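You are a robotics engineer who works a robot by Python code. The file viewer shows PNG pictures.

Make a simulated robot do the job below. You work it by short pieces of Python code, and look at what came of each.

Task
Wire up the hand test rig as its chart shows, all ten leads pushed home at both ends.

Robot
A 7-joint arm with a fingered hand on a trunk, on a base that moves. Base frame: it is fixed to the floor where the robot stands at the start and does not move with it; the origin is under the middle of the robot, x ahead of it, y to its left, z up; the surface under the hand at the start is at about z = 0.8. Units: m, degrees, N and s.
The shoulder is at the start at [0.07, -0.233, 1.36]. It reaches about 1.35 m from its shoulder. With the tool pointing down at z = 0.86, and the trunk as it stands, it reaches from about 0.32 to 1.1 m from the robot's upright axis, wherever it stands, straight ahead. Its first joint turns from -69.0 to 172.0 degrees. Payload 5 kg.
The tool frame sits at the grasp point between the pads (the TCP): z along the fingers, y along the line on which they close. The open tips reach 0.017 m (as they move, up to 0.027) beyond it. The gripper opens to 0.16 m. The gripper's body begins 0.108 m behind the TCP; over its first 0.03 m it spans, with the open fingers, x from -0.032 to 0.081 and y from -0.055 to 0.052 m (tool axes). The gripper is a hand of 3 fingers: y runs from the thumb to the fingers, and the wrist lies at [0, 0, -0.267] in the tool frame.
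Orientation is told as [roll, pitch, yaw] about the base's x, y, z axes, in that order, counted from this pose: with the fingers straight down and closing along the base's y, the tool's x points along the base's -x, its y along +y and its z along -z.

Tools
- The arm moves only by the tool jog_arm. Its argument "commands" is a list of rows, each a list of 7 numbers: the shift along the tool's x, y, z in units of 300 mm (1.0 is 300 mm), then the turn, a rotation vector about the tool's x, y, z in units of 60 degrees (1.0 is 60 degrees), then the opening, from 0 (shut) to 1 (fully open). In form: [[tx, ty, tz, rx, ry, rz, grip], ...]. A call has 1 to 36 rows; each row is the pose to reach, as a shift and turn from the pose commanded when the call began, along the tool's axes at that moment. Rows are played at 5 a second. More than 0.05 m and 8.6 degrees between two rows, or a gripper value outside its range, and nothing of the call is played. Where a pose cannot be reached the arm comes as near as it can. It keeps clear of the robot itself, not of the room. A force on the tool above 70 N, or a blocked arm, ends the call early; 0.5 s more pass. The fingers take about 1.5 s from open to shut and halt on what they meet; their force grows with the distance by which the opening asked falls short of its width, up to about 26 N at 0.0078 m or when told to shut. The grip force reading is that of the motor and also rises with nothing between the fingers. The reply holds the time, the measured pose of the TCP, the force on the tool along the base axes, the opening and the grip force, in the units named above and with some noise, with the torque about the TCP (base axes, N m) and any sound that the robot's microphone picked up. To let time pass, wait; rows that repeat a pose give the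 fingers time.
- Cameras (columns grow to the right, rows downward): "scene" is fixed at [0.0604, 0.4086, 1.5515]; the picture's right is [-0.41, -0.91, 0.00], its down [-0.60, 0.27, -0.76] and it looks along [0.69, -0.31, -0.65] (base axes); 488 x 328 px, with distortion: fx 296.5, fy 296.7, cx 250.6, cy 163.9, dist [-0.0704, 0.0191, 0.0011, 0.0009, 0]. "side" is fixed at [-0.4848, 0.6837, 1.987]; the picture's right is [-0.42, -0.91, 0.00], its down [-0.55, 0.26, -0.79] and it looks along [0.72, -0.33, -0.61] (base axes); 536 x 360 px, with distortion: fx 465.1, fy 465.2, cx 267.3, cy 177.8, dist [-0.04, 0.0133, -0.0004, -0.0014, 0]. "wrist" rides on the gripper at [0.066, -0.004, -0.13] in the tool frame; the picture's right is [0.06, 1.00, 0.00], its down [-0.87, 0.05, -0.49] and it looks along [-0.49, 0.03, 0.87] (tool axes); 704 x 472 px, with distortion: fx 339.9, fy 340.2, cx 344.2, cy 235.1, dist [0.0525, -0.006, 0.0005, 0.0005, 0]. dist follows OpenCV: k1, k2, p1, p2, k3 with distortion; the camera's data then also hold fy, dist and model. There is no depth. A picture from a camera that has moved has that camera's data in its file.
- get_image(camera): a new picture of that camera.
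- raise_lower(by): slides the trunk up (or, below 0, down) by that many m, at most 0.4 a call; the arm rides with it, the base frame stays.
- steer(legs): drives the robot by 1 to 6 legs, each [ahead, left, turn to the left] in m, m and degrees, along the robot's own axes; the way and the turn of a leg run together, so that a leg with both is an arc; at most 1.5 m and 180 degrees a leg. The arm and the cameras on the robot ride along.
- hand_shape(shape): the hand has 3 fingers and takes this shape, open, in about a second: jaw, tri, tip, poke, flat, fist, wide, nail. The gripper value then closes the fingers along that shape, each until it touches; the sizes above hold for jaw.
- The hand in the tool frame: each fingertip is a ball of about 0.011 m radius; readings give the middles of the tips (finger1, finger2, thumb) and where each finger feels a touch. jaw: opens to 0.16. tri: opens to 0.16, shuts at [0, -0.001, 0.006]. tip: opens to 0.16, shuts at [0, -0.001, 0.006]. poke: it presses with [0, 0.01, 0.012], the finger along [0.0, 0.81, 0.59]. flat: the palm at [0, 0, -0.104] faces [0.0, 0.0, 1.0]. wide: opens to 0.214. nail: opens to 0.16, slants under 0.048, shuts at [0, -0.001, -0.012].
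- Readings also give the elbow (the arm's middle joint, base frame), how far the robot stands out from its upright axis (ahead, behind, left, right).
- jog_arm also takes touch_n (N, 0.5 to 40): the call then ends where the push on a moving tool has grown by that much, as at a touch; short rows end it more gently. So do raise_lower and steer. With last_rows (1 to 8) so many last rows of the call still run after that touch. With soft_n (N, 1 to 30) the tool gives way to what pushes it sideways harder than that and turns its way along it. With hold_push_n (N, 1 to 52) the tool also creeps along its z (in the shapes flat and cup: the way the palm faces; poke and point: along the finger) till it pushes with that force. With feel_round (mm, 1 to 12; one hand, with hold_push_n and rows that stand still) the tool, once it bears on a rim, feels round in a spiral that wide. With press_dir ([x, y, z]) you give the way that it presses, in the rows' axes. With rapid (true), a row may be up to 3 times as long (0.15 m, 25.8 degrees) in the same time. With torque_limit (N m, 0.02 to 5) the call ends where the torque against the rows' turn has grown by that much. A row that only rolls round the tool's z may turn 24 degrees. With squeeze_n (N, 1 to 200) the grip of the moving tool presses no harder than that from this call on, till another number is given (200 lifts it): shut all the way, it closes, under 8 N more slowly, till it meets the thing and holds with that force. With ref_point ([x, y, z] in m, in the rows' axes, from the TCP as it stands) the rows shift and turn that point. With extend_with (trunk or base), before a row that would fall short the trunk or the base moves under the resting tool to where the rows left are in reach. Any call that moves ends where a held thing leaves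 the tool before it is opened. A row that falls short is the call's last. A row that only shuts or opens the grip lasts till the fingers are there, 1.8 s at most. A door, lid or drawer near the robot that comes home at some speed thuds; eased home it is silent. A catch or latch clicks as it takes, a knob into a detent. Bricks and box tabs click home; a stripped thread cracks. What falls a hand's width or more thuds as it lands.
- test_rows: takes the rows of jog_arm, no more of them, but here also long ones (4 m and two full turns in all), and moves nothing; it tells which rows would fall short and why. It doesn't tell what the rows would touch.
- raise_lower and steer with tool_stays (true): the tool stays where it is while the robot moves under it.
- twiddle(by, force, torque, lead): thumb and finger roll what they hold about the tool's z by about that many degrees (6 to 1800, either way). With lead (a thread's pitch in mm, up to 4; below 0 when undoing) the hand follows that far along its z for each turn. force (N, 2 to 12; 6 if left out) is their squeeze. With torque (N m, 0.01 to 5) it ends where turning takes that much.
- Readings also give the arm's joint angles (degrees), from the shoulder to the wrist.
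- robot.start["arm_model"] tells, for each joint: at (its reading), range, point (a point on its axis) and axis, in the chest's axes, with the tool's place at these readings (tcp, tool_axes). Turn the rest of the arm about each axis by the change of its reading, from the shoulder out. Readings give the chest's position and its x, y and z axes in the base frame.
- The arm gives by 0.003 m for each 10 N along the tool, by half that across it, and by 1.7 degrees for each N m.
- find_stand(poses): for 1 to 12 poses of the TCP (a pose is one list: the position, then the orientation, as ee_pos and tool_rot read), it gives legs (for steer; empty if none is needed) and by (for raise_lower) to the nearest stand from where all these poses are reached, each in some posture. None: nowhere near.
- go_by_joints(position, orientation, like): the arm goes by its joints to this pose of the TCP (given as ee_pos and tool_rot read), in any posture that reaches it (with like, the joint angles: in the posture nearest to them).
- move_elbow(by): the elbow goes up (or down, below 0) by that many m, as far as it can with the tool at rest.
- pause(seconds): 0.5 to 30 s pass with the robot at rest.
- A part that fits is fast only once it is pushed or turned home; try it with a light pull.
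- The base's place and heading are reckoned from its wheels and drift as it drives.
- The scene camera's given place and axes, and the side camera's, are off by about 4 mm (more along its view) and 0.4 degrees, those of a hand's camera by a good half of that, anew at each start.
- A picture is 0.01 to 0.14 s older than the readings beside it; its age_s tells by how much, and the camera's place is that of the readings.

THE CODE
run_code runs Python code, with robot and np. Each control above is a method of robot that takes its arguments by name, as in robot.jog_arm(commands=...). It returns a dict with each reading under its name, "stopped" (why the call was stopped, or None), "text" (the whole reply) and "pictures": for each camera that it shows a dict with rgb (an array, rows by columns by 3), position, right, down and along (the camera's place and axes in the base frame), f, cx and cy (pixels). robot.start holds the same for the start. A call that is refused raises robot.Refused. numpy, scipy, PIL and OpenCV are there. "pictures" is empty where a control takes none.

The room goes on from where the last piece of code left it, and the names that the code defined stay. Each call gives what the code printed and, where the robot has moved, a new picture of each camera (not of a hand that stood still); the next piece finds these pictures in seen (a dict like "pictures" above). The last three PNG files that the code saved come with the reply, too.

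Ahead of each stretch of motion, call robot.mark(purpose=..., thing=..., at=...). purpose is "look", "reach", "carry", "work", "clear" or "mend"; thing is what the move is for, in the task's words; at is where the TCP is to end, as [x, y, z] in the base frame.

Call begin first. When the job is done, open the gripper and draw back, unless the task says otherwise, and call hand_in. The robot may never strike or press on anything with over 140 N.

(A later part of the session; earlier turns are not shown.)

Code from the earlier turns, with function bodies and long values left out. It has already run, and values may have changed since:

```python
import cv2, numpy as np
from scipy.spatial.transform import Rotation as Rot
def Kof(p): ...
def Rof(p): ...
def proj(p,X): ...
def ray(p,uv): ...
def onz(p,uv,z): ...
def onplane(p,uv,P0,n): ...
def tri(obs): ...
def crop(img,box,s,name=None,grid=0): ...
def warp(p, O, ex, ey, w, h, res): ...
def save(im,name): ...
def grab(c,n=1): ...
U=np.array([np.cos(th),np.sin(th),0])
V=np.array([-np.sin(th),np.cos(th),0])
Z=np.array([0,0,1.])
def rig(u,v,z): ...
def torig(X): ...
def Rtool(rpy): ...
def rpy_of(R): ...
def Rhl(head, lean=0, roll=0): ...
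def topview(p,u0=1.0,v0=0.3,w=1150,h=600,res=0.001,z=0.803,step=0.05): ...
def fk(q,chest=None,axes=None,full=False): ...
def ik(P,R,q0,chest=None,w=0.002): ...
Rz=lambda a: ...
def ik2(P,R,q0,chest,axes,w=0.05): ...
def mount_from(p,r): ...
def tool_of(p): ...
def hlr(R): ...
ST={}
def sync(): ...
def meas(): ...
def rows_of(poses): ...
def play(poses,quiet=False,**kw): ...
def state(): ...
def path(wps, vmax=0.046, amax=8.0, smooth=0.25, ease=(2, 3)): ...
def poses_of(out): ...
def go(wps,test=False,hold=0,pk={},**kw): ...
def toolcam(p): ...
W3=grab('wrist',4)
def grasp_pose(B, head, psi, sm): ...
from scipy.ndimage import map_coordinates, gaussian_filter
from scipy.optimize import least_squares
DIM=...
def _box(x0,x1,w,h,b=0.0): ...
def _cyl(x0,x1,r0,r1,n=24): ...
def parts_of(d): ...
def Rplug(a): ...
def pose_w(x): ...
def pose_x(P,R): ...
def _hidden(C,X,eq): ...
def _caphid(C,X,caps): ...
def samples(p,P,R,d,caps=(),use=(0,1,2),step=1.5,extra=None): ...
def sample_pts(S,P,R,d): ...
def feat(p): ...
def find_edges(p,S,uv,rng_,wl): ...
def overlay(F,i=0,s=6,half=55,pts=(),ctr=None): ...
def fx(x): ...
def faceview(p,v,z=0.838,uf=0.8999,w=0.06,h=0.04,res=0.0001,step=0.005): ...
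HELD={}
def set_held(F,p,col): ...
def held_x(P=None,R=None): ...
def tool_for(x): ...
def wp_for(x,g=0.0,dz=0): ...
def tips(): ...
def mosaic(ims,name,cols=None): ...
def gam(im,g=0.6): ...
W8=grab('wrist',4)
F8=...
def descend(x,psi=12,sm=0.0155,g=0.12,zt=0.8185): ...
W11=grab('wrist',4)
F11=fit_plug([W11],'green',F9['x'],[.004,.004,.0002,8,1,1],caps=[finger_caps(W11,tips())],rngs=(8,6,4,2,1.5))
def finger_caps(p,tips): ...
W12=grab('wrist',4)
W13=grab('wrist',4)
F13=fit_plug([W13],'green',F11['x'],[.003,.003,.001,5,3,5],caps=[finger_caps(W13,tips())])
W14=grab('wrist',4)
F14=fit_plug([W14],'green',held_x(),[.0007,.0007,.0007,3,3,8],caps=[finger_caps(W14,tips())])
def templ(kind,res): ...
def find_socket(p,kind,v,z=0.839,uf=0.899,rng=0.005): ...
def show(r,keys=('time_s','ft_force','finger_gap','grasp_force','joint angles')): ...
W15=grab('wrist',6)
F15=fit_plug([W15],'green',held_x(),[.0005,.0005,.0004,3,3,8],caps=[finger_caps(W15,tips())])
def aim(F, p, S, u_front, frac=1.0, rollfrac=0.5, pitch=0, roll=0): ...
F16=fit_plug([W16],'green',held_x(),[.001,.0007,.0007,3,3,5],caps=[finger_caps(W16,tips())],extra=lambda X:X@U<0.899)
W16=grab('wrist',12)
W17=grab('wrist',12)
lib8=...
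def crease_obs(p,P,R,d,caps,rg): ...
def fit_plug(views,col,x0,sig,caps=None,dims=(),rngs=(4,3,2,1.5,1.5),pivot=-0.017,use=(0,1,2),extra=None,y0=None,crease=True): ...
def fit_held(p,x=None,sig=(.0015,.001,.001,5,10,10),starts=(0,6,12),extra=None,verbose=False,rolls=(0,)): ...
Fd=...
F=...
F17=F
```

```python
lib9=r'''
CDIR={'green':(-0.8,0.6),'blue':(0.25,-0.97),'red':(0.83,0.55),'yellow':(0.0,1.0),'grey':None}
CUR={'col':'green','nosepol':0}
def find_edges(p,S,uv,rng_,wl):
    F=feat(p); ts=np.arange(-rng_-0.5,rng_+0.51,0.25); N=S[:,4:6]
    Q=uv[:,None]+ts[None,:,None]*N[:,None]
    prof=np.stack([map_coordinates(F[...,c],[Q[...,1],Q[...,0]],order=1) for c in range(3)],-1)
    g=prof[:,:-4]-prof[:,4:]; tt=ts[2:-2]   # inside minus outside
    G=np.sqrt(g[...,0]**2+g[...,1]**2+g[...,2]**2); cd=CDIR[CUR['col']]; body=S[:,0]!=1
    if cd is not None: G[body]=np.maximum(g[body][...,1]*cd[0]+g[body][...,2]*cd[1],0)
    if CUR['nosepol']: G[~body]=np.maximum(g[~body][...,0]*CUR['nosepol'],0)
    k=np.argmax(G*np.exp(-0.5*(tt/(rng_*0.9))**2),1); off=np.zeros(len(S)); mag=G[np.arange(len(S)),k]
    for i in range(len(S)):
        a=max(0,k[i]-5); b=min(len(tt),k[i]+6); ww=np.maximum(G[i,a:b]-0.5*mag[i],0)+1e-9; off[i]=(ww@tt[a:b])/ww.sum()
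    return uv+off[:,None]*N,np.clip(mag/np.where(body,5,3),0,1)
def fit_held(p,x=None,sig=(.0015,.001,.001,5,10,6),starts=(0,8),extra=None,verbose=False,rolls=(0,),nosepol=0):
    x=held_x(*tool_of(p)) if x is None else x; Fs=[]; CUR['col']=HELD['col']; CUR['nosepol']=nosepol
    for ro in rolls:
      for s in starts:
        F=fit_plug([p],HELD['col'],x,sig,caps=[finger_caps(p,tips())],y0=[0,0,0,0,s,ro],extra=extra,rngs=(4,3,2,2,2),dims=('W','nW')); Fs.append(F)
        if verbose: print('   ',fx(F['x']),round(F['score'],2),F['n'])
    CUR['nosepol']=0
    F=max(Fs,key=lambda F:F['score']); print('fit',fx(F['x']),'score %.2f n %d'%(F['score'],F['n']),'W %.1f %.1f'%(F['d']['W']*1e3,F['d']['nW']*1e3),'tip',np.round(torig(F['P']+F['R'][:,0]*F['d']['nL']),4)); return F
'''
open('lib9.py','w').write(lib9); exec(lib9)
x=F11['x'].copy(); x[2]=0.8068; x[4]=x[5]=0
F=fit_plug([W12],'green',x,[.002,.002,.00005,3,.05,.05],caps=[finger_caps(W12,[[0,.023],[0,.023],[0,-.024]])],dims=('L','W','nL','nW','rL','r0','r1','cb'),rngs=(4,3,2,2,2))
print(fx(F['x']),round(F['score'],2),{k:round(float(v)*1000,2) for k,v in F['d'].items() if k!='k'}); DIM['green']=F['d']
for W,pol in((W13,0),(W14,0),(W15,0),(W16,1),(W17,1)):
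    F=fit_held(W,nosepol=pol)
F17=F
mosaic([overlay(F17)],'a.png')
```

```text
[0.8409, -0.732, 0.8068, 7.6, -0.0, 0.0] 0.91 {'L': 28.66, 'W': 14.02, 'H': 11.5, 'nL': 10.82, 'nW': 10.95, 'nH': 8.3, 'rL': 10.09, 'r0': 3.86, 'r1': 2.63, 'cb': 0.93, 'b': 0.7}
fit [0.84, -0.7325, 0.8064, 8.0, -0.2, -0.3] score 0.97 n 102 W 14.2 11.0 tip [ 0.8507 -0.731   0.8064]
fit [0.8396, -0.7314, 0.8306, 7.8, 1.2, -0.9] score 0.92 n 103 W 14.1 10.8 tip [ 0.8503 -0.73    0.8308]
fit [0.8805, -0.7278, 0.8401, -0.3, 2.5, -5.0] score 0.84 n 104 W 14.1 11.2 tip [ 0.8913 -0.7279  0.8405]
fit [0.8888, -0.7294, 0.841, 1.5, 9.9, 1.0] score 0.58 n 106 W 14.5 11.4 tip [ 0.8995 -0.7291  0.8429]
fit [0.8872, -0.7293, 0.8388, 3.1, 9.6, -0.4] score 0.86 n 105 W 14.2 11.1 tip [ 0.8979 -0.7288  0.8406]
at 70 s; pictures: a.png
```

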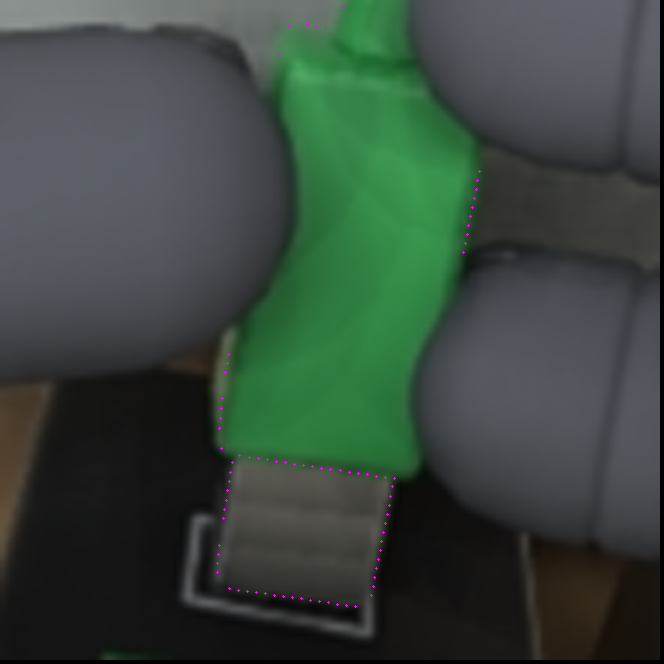

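```python
set_held(F17,W17,'green'); print([np.round(HELD['R'].T@(np.array(t)-HELD['p']),4) for t in tips()])
S=np.array([0.9012,-0.7291,0.8370])
P1,R1=aim(F17,W17,S,0.8845,rollfrac=1)
Rm=Rot.from_rotvec(0.5*Rot.from_matrix(R1@ST['R'].T).as_rotvec()).as_matrix()@ST['R']
robot.mark(purpose='mend',thing='green lead, plug into SERVO 4 IN',at=list(P1))
r=play([((ST['P']+P1)/2-0.001*U,Rm,0.0),(P1,R1,0.0)])
W18=grab('wrist',8)
F18=fit_held(W18)
def sock2(p,kind,v,kind2,dv,z=0.8378):
    a=find_socket(p,kind,v,z=z,uf=0.9017); b=find_socket(p,kind2,v+dv,z=z,uf=0.9017); C=torig(p['position']); k=dv/(b[2][1]-a[2][1])
    X=C+(a[2]-C)*k; print('socket',np.round(a[2],4),round(a[1],2),round(b[1],2),'scaled',np.round(X,4)); return X
sock2(W18,'frame',-0.729,'frame',0.054)
mosaic([overlay(F18),gam(faceview(W18,-0.729,z=0.845,uf=0.9017,h=0.064),0.7)],'a.png')
```

```text
[array([-0.0373,  0.0101,  0.0082]), array([-0.0067,  0.0158,  0.0021]), array([-0.0187, -0.0164,  0.0067])]
cam [ 0.8606 -0.7295  0.8311] ee [ 0.8627 -0.7292  0.8313] cmd [ 0.8614 -0.7293  0.831 ] hlr [6.6, -11.4, 0.9] | 
   t=72.1 F(rig)=[ 0.6 -0.5  0.1] gap=0.0063 grip=11.8 > touch: [[0.0093, 0.0061, -0.0044], [-0.0137, 0.0062, -0.0128], [-0.0024, -0.0083, -0.008]]
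fit [0.8839, -0.7296, 0.8373, -0.4, 2.3, -3.5] score 0.68 n 104 W 13.7 11.2 tip [ 0.8947 -0.7297  0.8377]
socket [ 0.9017 -0.7285  0.8352] 0.87 0.51 scaled [ 0.9008 -0.7286  0.8367]
at 72 s; pictures: scene, wrist, side, a.png
```

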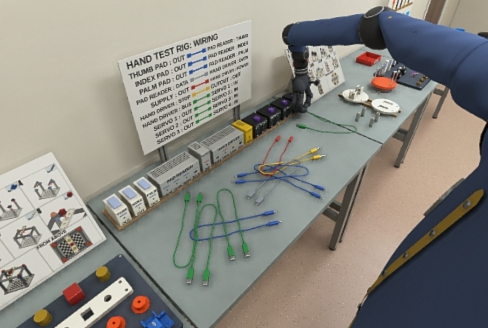

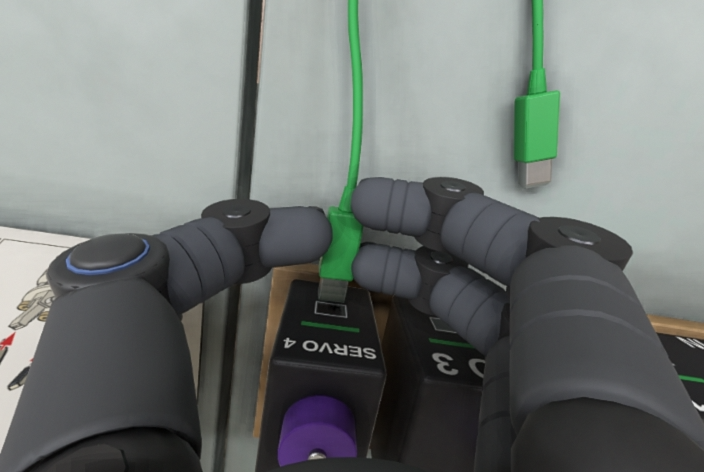

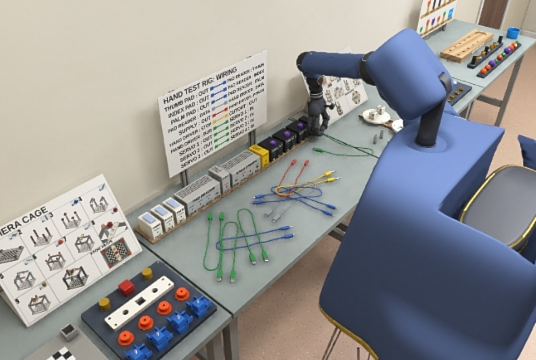

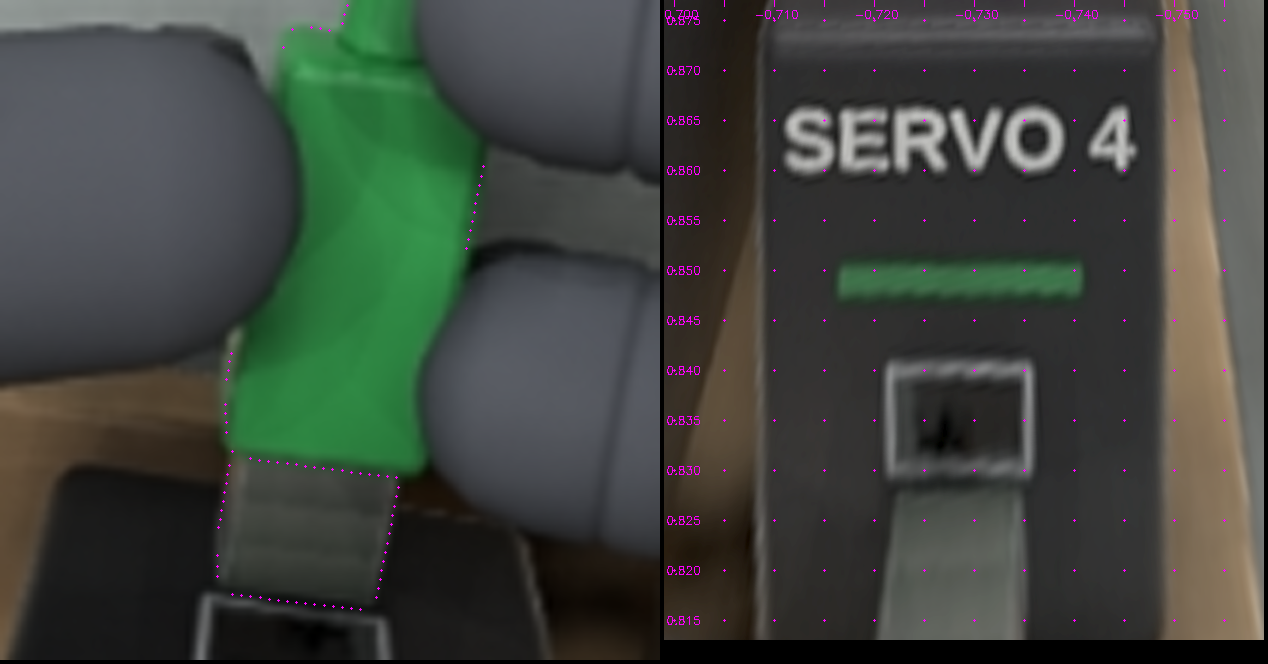

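```python
print(fx(held_x(*tool_of(W18))))
F18=fit_held(W18,nosepol=1)
S=np.array([0.9008,-0.7286,0.8367])
set_held(F18,W18,'green')
ps=[aim(F18,W18,S,u)+(0.0,) for u in (0.886,0.888,0.890,0.892,0.894,0.896,0.898,0.900,0.902)]
robot.mark(purpose='work',thing='green lead, plug into SERVO 4 IN',at=list(ps[-2][0]))
r=play(ps,touch_n=5)
W19=grab('wrist',8)
F19=fit_held(W19,nosepol=1,extra=lambda X:X@U<0.9)
mosaic([overlay(F19),gam(faceview(W19,-0.729,z=0.836,uf=0.9012,h=0.028,w=0.028,res=0.00005,step=0.002),0.5)],'a.png')
```

```text
[0.8837, -0.7293, 0.837, 0.0, -0.1, 0.1]
fit [0.8837, -0.7295, 0.8365, -0.3, -0.2, -2.2] score 0.85 n 103 W 13.9 11.5 tip [ 0.8946 -0.7296  0.8364]
cam [ 0.8625 -0.7305  0.8306] ee [ 0.8643 -0.7294  0.8306] cmd [ 0.8625 -0.7305  0.8306] hlr [7.4, -11.0, 2.0] | stopped in row 4: the force on the tool changed by as much as was aske
   t=73.3 F(rig)=[-5.4 -0.1  0.9] gap=0.0064 grip=12.3 > touch: [[0.0082, 0.0076, -0.0039], [-0.0146, 0.0058, -0.0116], [-0.0027, -0.0074, -0.0079]]
fit [0.8854, -0.7303, 0.836, 0.3, 1.1, -2.3] score 0.82 n 102 W 13.9 11.0 tip [ 0.8962 -0.7302  0.8362]
at 73 s; pictures: scene, wrist, side, a.png
```

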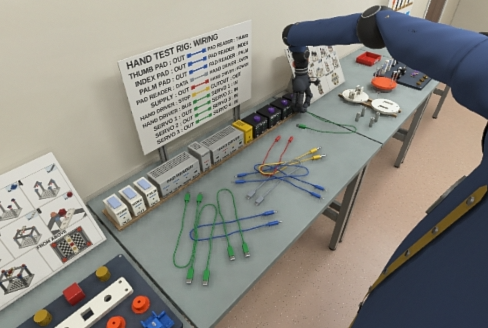

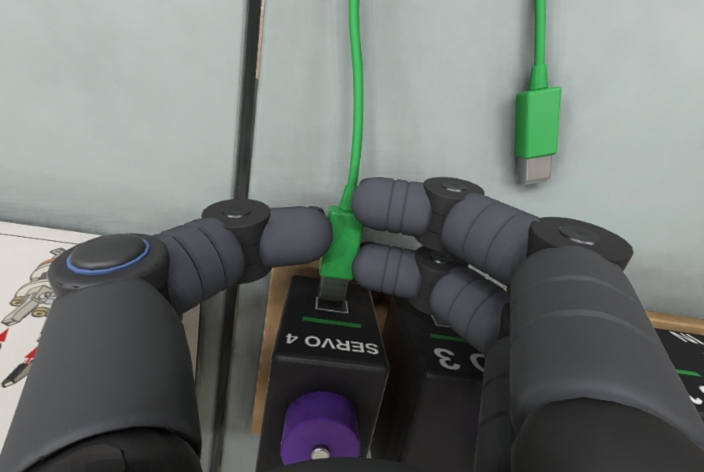

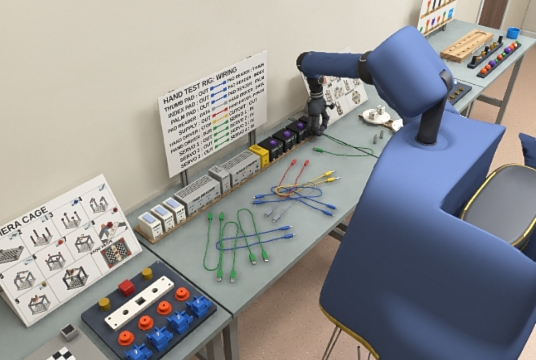

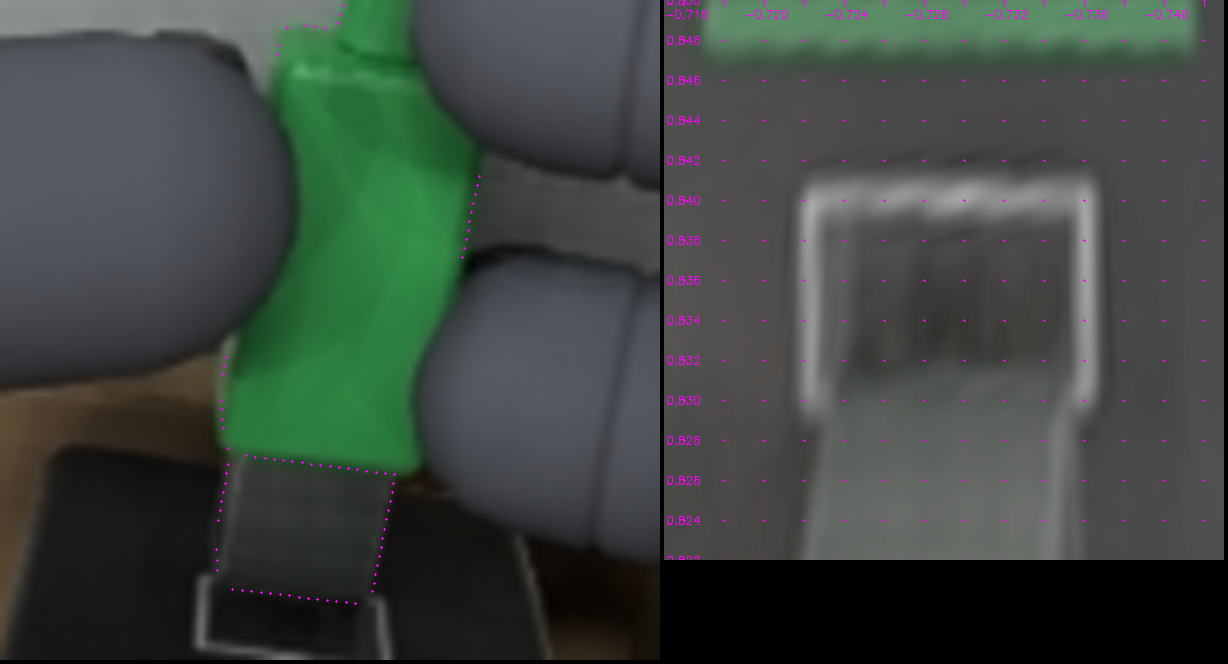

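```python
r=ST['r']; print(r['text'])
Fr=torig(r['ft_force']); Tr=torig(r['torque']); print(Fr,Tr,'nearest point of the force line from the TCP',np.cross(Fr,Tr)/(Fr@Fr))
sc=grab('scene',8); sd=grab('side',8)
mosaic([crop(gam(sc['rgb'],0.7),(260,30,350,140),7),crop(gam(sd['rgb'],0.7),(275,45,365,155),7)],'a.png')
mosaic([crop(gam(W19['rgb'],0.6),(200,200,600,472),3,None,20)],'b.png')
```

```text
time_s: 73.3
ee_pos: [1.084, -0.3224, 0.8306]
tool_rot: [2.0, 10.9, 31.0]
ft_force: [-4.9, -2.3, 0.9]
torque: [0.01, -0.07, 0.01]
finger_gap: 0.0064
grasp_force: 12.3
shape: nail
fingertips: [[0.0154, 0.012, -0.0112], [-0.0162, 0.0142, -0.0113], [0.0, -0.0164, -0.0131]]
touch: [[0.0082, 0.0076, -0.0039], [-0.0146, 0.0058, -0.0116], [-0.0027, -0.0074, -0.0079]]
joint angles: [87.4, 43.5, -122.7, 34.5, -79.0, 25.9, -15.2]
elbow: [0.7239, -0.2943, 1.3167]
joints allow a turn about the tool's z of: [190.0, -170.0]
trunk travel left (down, up): [-0.745, 0.195]
robot x, y, heading: [0.029, 0.0524, 23.8]
stands out: [0.944, 0.28, 0.28, 0.854]
chest position: [0.0372, 0.048, 1.3533]
chest axes: [[0.9149, 0.4037, -0.0045], [-0.4036, 0.9149, 0.0058], [0.0065, -0.0035, 1.0]]
stopped in row 4: the force on the tool changed by as much as was asked; the commanded pose now lies on the row's line, as far along as the tool got
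[-5.41098015 -0.14592402  0.9       ] [-0.0188608  -0.06814888  0.01      ] nearest point of the force line from the TCP [0.00198853 0.00123331 0.01215543]
at 73 s; pictures: a.png, b.png
```

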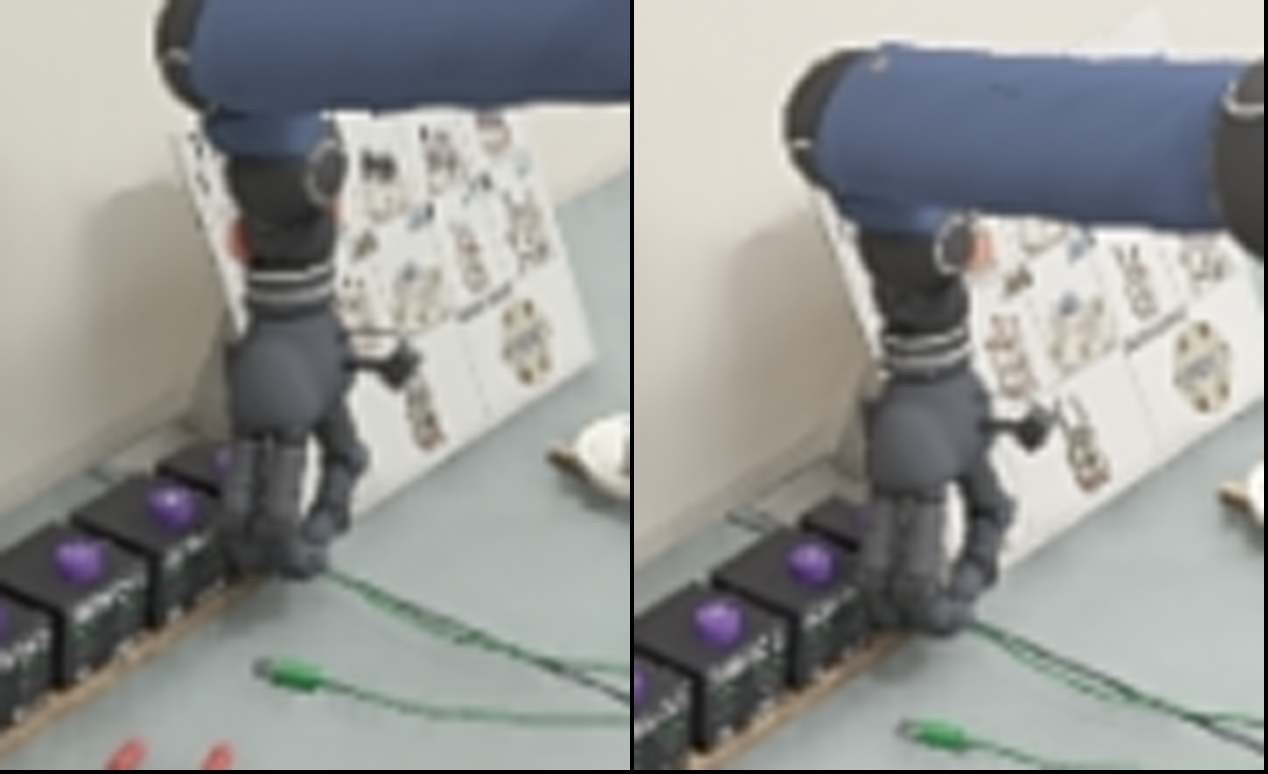

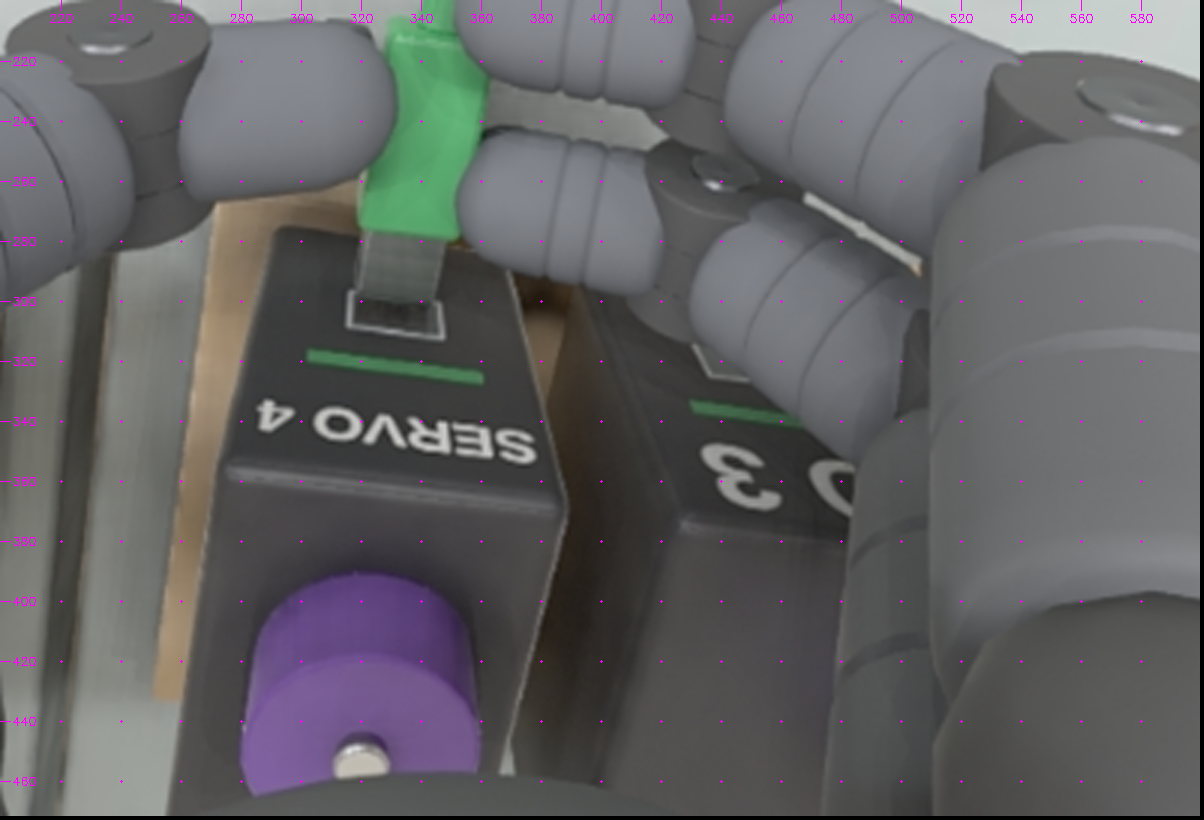

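```python
set_held(F19,W19,'green'); print('touch in plug frame',[np.round(HELD['R'].T@(np.array(t)-HELD['p'])*1000,1) for t in ST['r']['touch']])
P0,Rr=ST['P'].copy(),ST['R'].copy()
robot.mark(purpose='mend',thing='green lead, plug into SERVO 4 IN',at=list(P0+0.0037*Z+0.012*U))
r=play([(P0-0.002*U+0.001*Z,Rr,0.0),(P0-0.002*U+0.0037*Z+0.0007*V,Rr,0.0)],quiet=True)
r=play([(P0+d*U+0.0037*Z+0.0007*V,Rr,0.0) for d in np.arange(0,0.017,0.002)],touch_n=4)
W20=grab('wrist',8)
F20=fit_held(W20,nosepol=1,extra=lambda X:X@U<0.9)
mosaic([overlay(F20),gam(faceview(W20,-0.729,z=0.836,uf=0.9012,h=0.028,w=0.028,res=0.00005,step=0.002),0.5)],'a.png')
```

```text
touch in plug frame [array([-31. ,   6.4,   1.1]), array([-7. ,  7.2,  3.8]), array([-17.8,  -7.3,   1.7])]
cam [ 0.8687 -0.7287  0.8357] ee [ 0.87   -0.7283  0.8353] cmd [ 0.8687 -0.7287  0.8357] hlr [7.5, -11.0, 2.0] | stopped in row 5: the force on the tool changed by as much as was aske
   t=76.2 F(rig)=[0.7 0.9 0.3] gap=0.0046 grip=11.9 > touch: [[0.0099, 0.0003, -0.0048], [-0.0108, 0.0068, -0.0061], [-0.0054, -0.0067, -0.0048]]
fit [0.8906, -0.7285, 0.8409, -4.3, 0.5, 1.9] score 0.82 n 52 W 14.0 11.0 tip [ 0.9013 -0.7293  0.8409]
at 76 s; pictures: scene, wrist, side, a.png
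```

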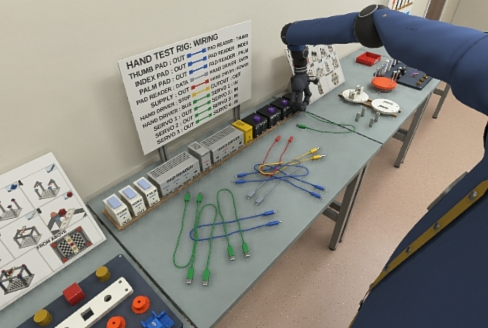

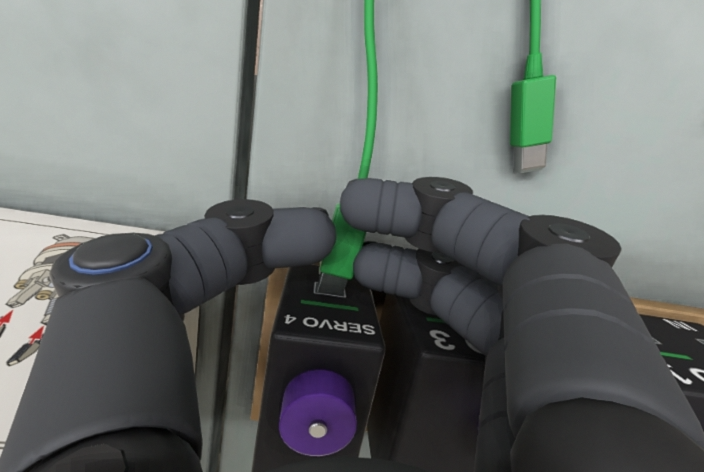

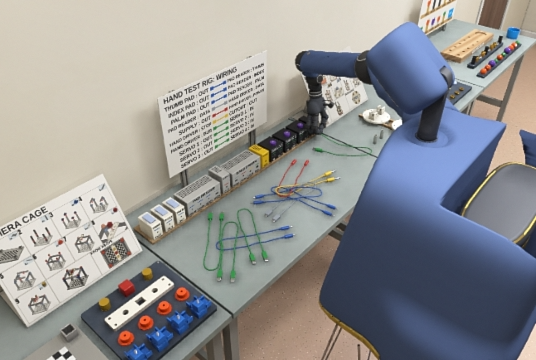

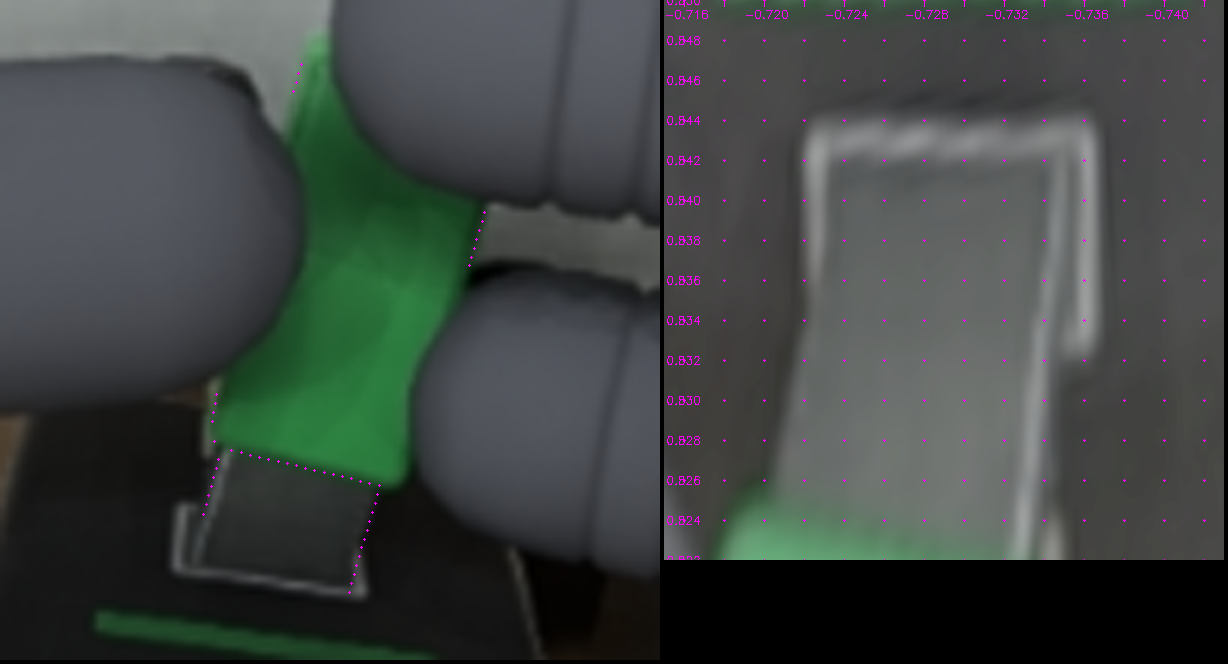

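```python
print(ST['r']['fingertips'],ST['r']['torque'])
sock2(W20,'frame',-0.729,'frame',0.054)
CUR['nosepol']=1
for p0 in(0,8,16):
    R=Rplug([-4,p0,0]); Pf=rig(0.9022,-0.7292,0.8378)-R[:,0]*0.0108
    F=fit_plug([W20],'green',pose_x(Pf,R),[.002,.0005,.0004,5,10,6],caps=[finger_caps(W20,tips())],pivot=0.0108,extra=lambda X:X@U<0.9,rngs=(4,3,2,2,2),dims=('W','nW'))
    print(fx(F['x']),round(F['score'],2),F['n'],F['d']['W'],F['d']['nW'])
CUR['nosepol']=0
mosaic([crop(gam(W['rgb'],0.6),(305,170,375,320),6,None,10) for W in(W15,W19,W20)],'a.png')
```

```text
[[0.015, 0.0074, -0.0144], [-0.0155, 0.0148, -0.0115], [-0.0001, -0.0151, -0.0138]] [0.0, -0.02, 0.04]
socket [ 0.9017 -0.7293  0.837 ] 0.65 0.05 scaled [ 0.8953 -0.7305  0.8494]
[0.8919, -0.7282, 0.8379, -4.4, -0.2, 1.8] 0.88 48 0.014284615859936822 0.011219921621944717
[0.8926, -0.7282, 0.8371, -5.0, 3.9, 1.1] 0.9 45 0.014415114403276771 0.011150779663313659
[0.8935, -0.7281, 0.8362, -5.6, 8.8, 0.3] 0.92 44 0.014601074110962809 0.011049022092229242
at 76 s; pictures: a.png
```

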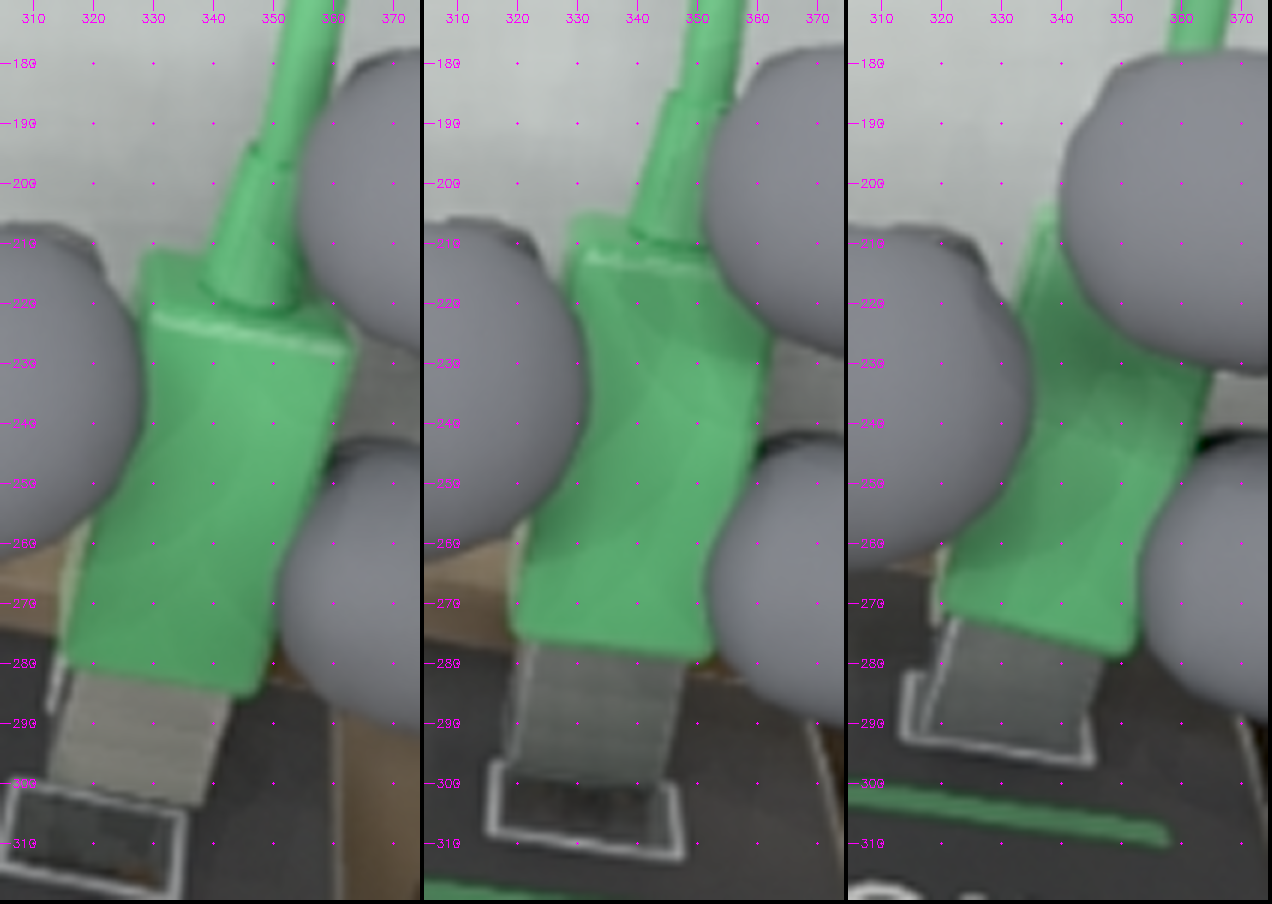

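```python
P0,Rr=ST['P'].copy(),ST['R'].copy(); M=rig(0.9012,-0.7293,0.8378)
def about(P,R,M,rv):
    D=Rot.from_rotvec(np.radians(rv)).as_matrix(); return M+D@(P-M),D@R
ps=[]
for i,d in enumerate(np.arange(0,0.0121,0.0015)):
    P,R=about(P0,Rr,M,Z*min(4.5,2.25*(i+1))); ps.append((P+d*U,R,0.0))
robot.mark(purpose='work',thing='green lead, plug into SERVO 4 IN',at=list(ps[-2][0]))
r=play(ps,touch_n=12,squeeze_n=16)
print(r['fingertips'],r['torque'])
W21=grab('wrist',8)
mosaic([crop(gam(W21['rgb'],0.6),(290,170,390,320),4,None,10),gam(faceview(W21,-0.729,z=0.836,uf=0.9012,h=0.03,w=0.028,res=0.00005,step=0.002),0.5)],'a.png')
```

```text
cam [ 0.8732 -0.7313  0.8355] ee [ 0.8724 -0.7315  0.8368] cmd [ 0.8732 -0.7313  0.8355] hlr [11.7, -10.9, 2.0] | stopped in row 8: the force on the tool changed by as much as was aske
   t=78.3 F(rig)=[-6.6 -1.4  2. ] gap=0.0029 grip=16.1 > touch: [[0.0088, -0.0005, -0.004], [-0.0122, 0.0081, -0.0072], [-0.0065, -0.0063, -0.0042]]
[[0.0147, 0.0063, -0.0127], [-0.015, 0.0152, -0.0102], [-0.001, -0.0135, -0.015]] [-0.01, -0.06, -0.02]
at 78 s; pictures: scene, wrist, side, a.png
```

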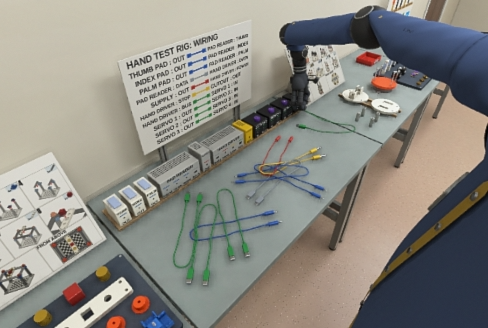

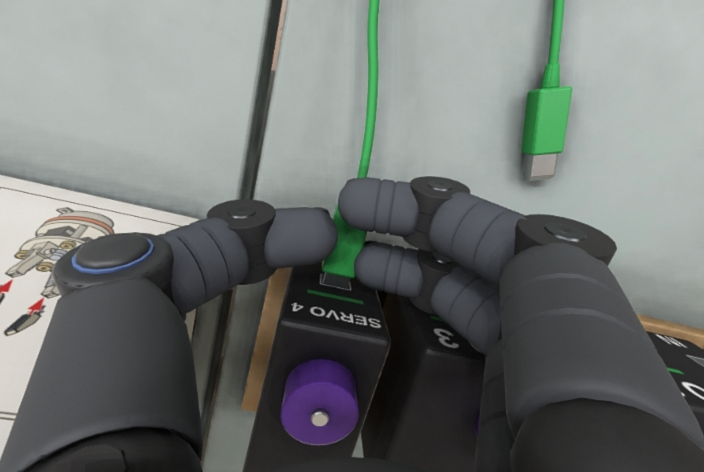

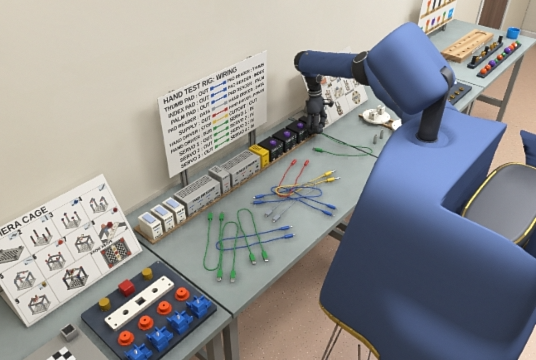

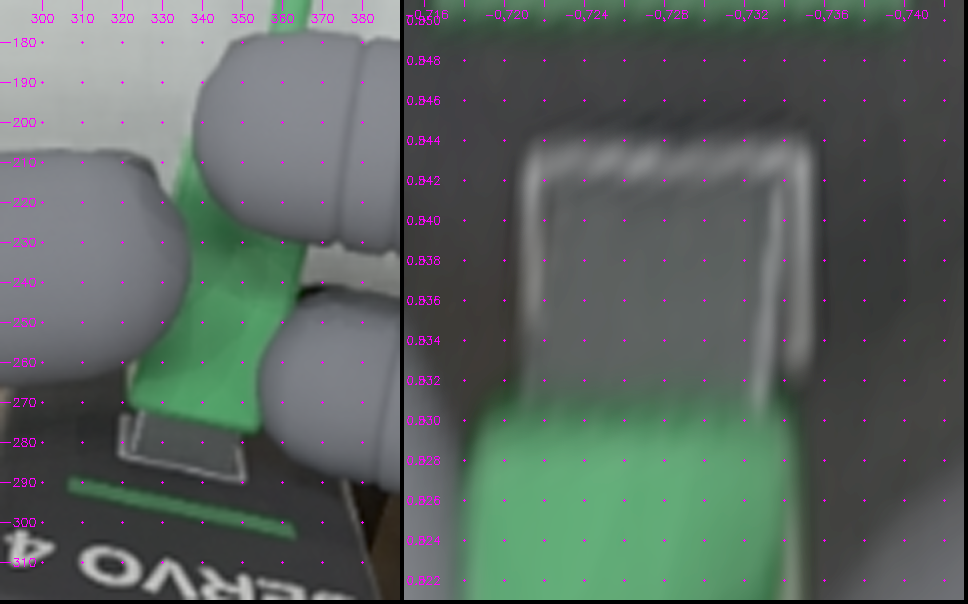

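```python
s=state(); print(s)
robot.mark(purpose='mend',thing='green lead, plug half in SERVO 4 IN',at=list(rig(0.868,-0.7305,0.826)))
r=play(poses_of([[s[0]-0.001,*s[1:6],0.10],[s[0]-0.002,*s[1:6],0.135],[0.868,-0.731,0.832,11,-6,1,0.135],[0.866,-0.7305,0.829,10,-1,0,0.135],[0.866,-0.7305,0.828,10,0,0,0.135]]))
W22=grab('wrist',8)
set_held(F19,W19,'green')
F22=fit_held(W22,x=np.array([0.895,-0.7288,0.8375,0,0,0]),sig=(.003,.001,.0007,5,10,6),nosepol=1,extra=lambda X:X@U<0.9)
sock2(W22,'frame',-0.729,'frame',0.054)
mosaic([overlay(F22),gam(faceview(W22,-0.729,z=0.836,uf=0.9012,h=0.03,w=0.028,res=0.00005,step=0.002),0.5)],'a.png')
```

```text
[  0.87318854  -0.73134662   0.83547646  11.69       -10.9
   1.99         0.        ]
cam [ 0.866  -0.73    0.8265] ee [ 0.8673 -0.7285  0.8268] cmd [ 0.866  -0.7305  0.828 ] hlr [10.0, -0.1, -0.1] | 
   t=81.2 F(rig)=[-0.  -0.1  0.8] gap=0.0228 grip=0.0 
fit [0.8946, -0.7293, 0.8388, 0.4, 3.7, 0.1] score 0.86 n 155 W 14.1 12.8 tip [ 0.9054 -0.7292  0.8395]
socket [ 0.9017 -0.729   0.8368] 0.61 0.8 scaled [ 0.9019 -0.729   0.8366]
at 81 s; pictures: scene, wrist, side, a.png
```

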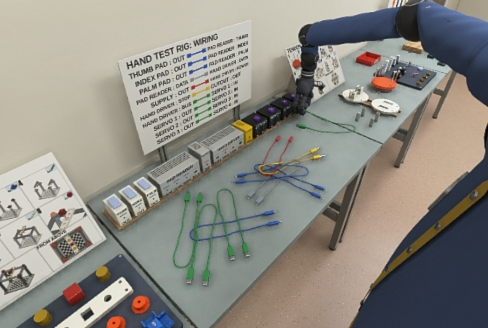

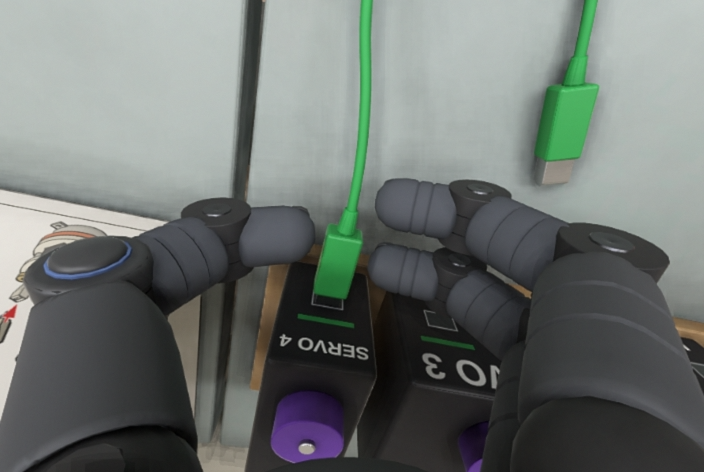

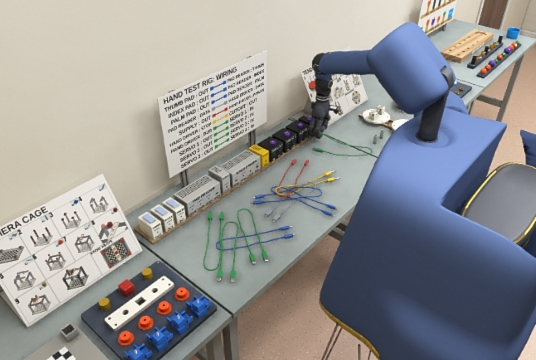

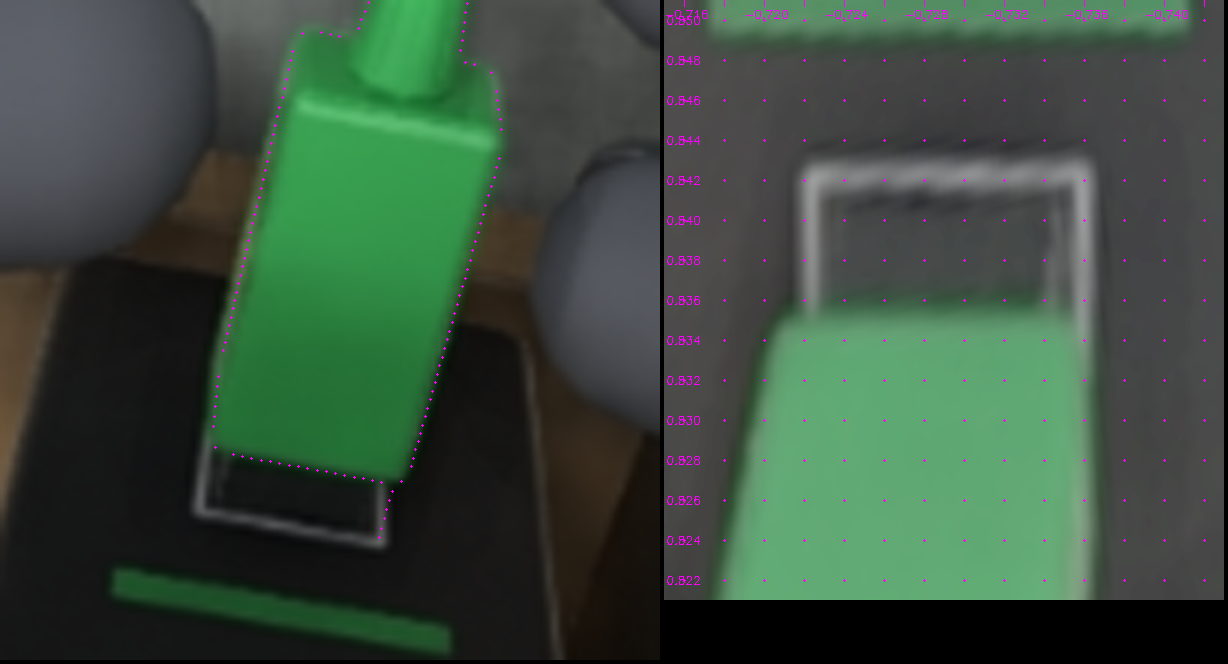

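```python
s=state()
robot.mark(purpose='work',thing='green lead, plug into SERVO 4 IN',at=list(rig(0.877,-0.7305,0.8255)))
a=[0.870,-0.7305,0.8255,10,0,0]
r=play(poses_of([a+[0.11],a+[0.0],a+[0.0]]),squeeze_n=16)
print(r['fingertips'])
W23=grab('wrist',4)
r=play(poses_of([[a[0]+d]+a[1:]+[0.0] for d in np.arange(0.0015,0.0136,0.0015)]),touch_n=20)
print(r['fingertips'],r['torque'])
W24=grab('wrist',8)
mosaic([crop(gam(W['rgb'],0.6),(290,170,390,320),4,None,10) for W in(W23,W24)]+[gam(faceview(W24,-0.729,z=0.836,uf=0.9012,h=0.03,w=0.028,res=0.00005,step=0.002),0.5)],'a.png')
```

```text
cam [ 0.8693 -0.7297  0.8252] ee [ 0.8711 -0.7303  0.8234] cmd [ 0.87   -0.7305  0.8255] hlr [9.9, -0.2, -0.0] | 
   t=82.6 F(rig)=[-1.1 -0.2  0.3] gap=0.0082 grip=16.0 > mean force: [-0.48, -0.22, 0.3] > touch: [[0.0145, 0.0047, -0.0136], [-0.014, 0.0053, -0.0119], [-0.0014, -0.0081, -0.0141]]
[[0.015, 0.0129, -0.0118], [-0.0143, 0.0133, -0.0119], [-0.0001, -0.0172, -0.0139]]
cam [ 0.8776 -0.7303  0.824 ] ee [ 0.8792 -0.7296  0.8243] cmd [ 0.8835 -0.7305  0.8255] hlr [9.8, -0.1, 0.0] | 
   t=84.7 F(rig)=[-15.7   1.2   1.2] gap=0.008 grip=16.0 > touch: [[0.0144, 0.0056, -0.0138], [-0.0147, 0.0062, -0.0127], [-0.001, -0.0076, -0.0134]] > heard: snap
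[[0.015, 0.0129, -0.0118], [-0.0144, 0.0139, -0.012], [-0.0001, -0.0172, -0.0139]] [0.07, -0.19, -0.02]
at 85 s; pictures: scene, wrist, side, a.png
```

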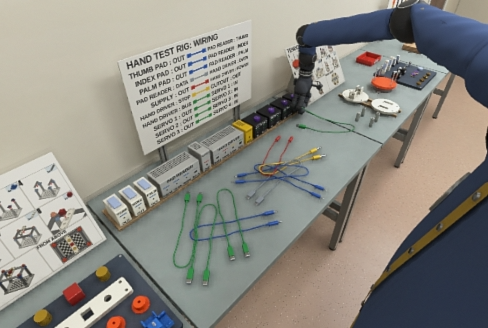

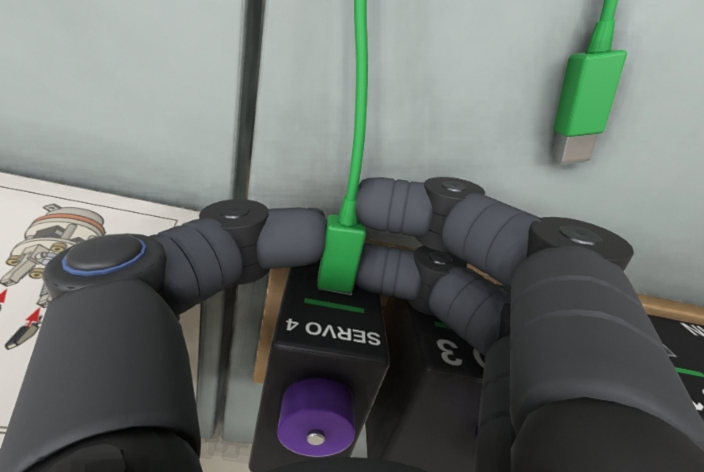

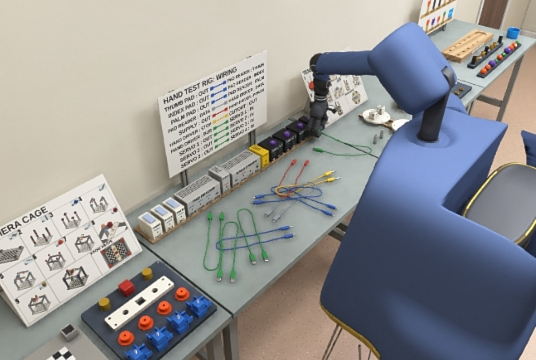

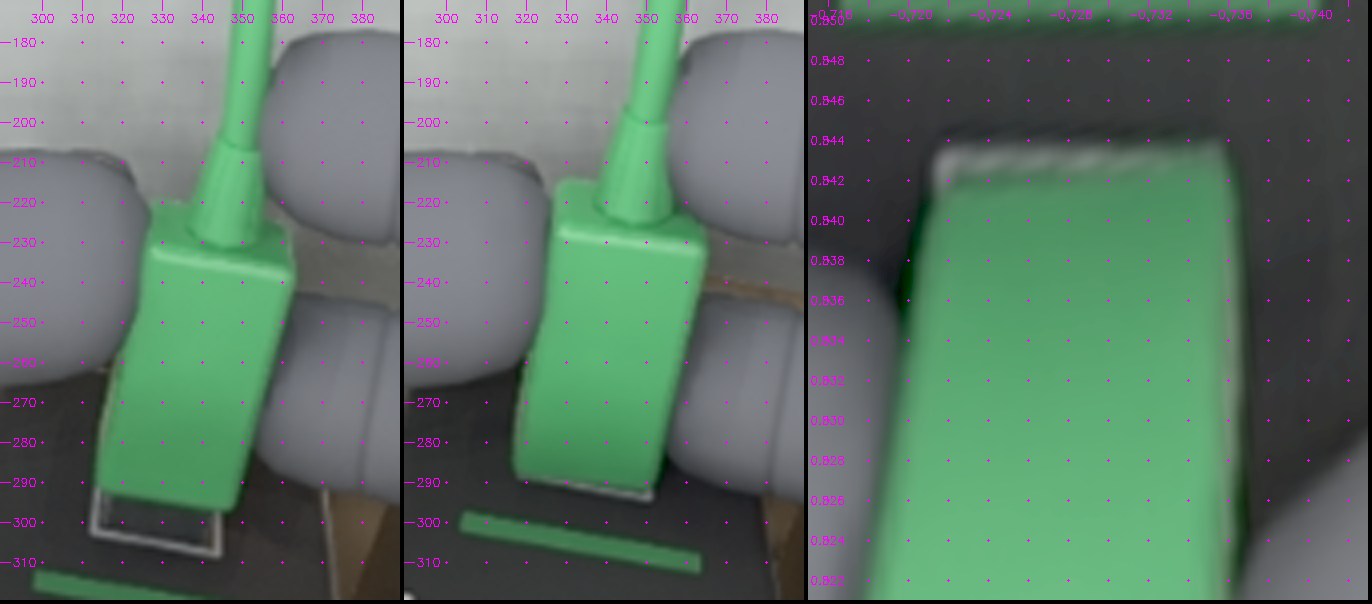

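```python
robot.mark(purpose='clear',thing='green lead, plug in SERVO 4 IN',at=list(rig(0.868,-0.7305,0.84)))
a=[0.878,-0.7305,0.8255,10,0,0]
r=play(poses_of([a+[0.0],[0.877]+a[1:]+[0.135],[0.873,-0.7305,0.830,10,0,0,0.135],[0.866,-0.728,0.842,9,0,0,0.135],[0.86,-0.726,0.848,8,0,0,0.135]]))
W25=grab('wrist',8)
F25=fit_held(W25,x=np.array([0.901,-0.7288,0.8375,0,0,0]),sig=(.003,.002,.003,5,10,6),nosepol=1,extra=lambda X:X@U<0.9005)
sock2(W25,'frame',-0.675,'frame',0.042)
mosaic([overlay(F25),topview(W25,u0=0.9,v0=-0.58,res=0.0003,w=660,h=660,z=0.812,step=0.02)],'a.png')
```

```text
cam [ 0.8609 -0.7258  0.8464] ee [ 0.8614 -0.7248  0.845 ] cmd [ 0.86  -0.726  0.848] hlr [8.1, -0.1, -0.1] | 
   t=86.2 F(rig)=[-0.   0.2  1.2] gap=0.022 grip=0.1 
fit [0.9003, -0.7298, 0.8389, 0.3, 1.9, -2.4] score 0.92 n 109 W 14.5 11.0 tip [ 0.9111 -0.7297  0.8393]
socket [ 0.9017 -0.6762  0.837 ] 0.2 0.03 scaled [ 0.9122 -0.67    0.8231]
at 86 s; pictures: scene, wrist, side, a.png
```

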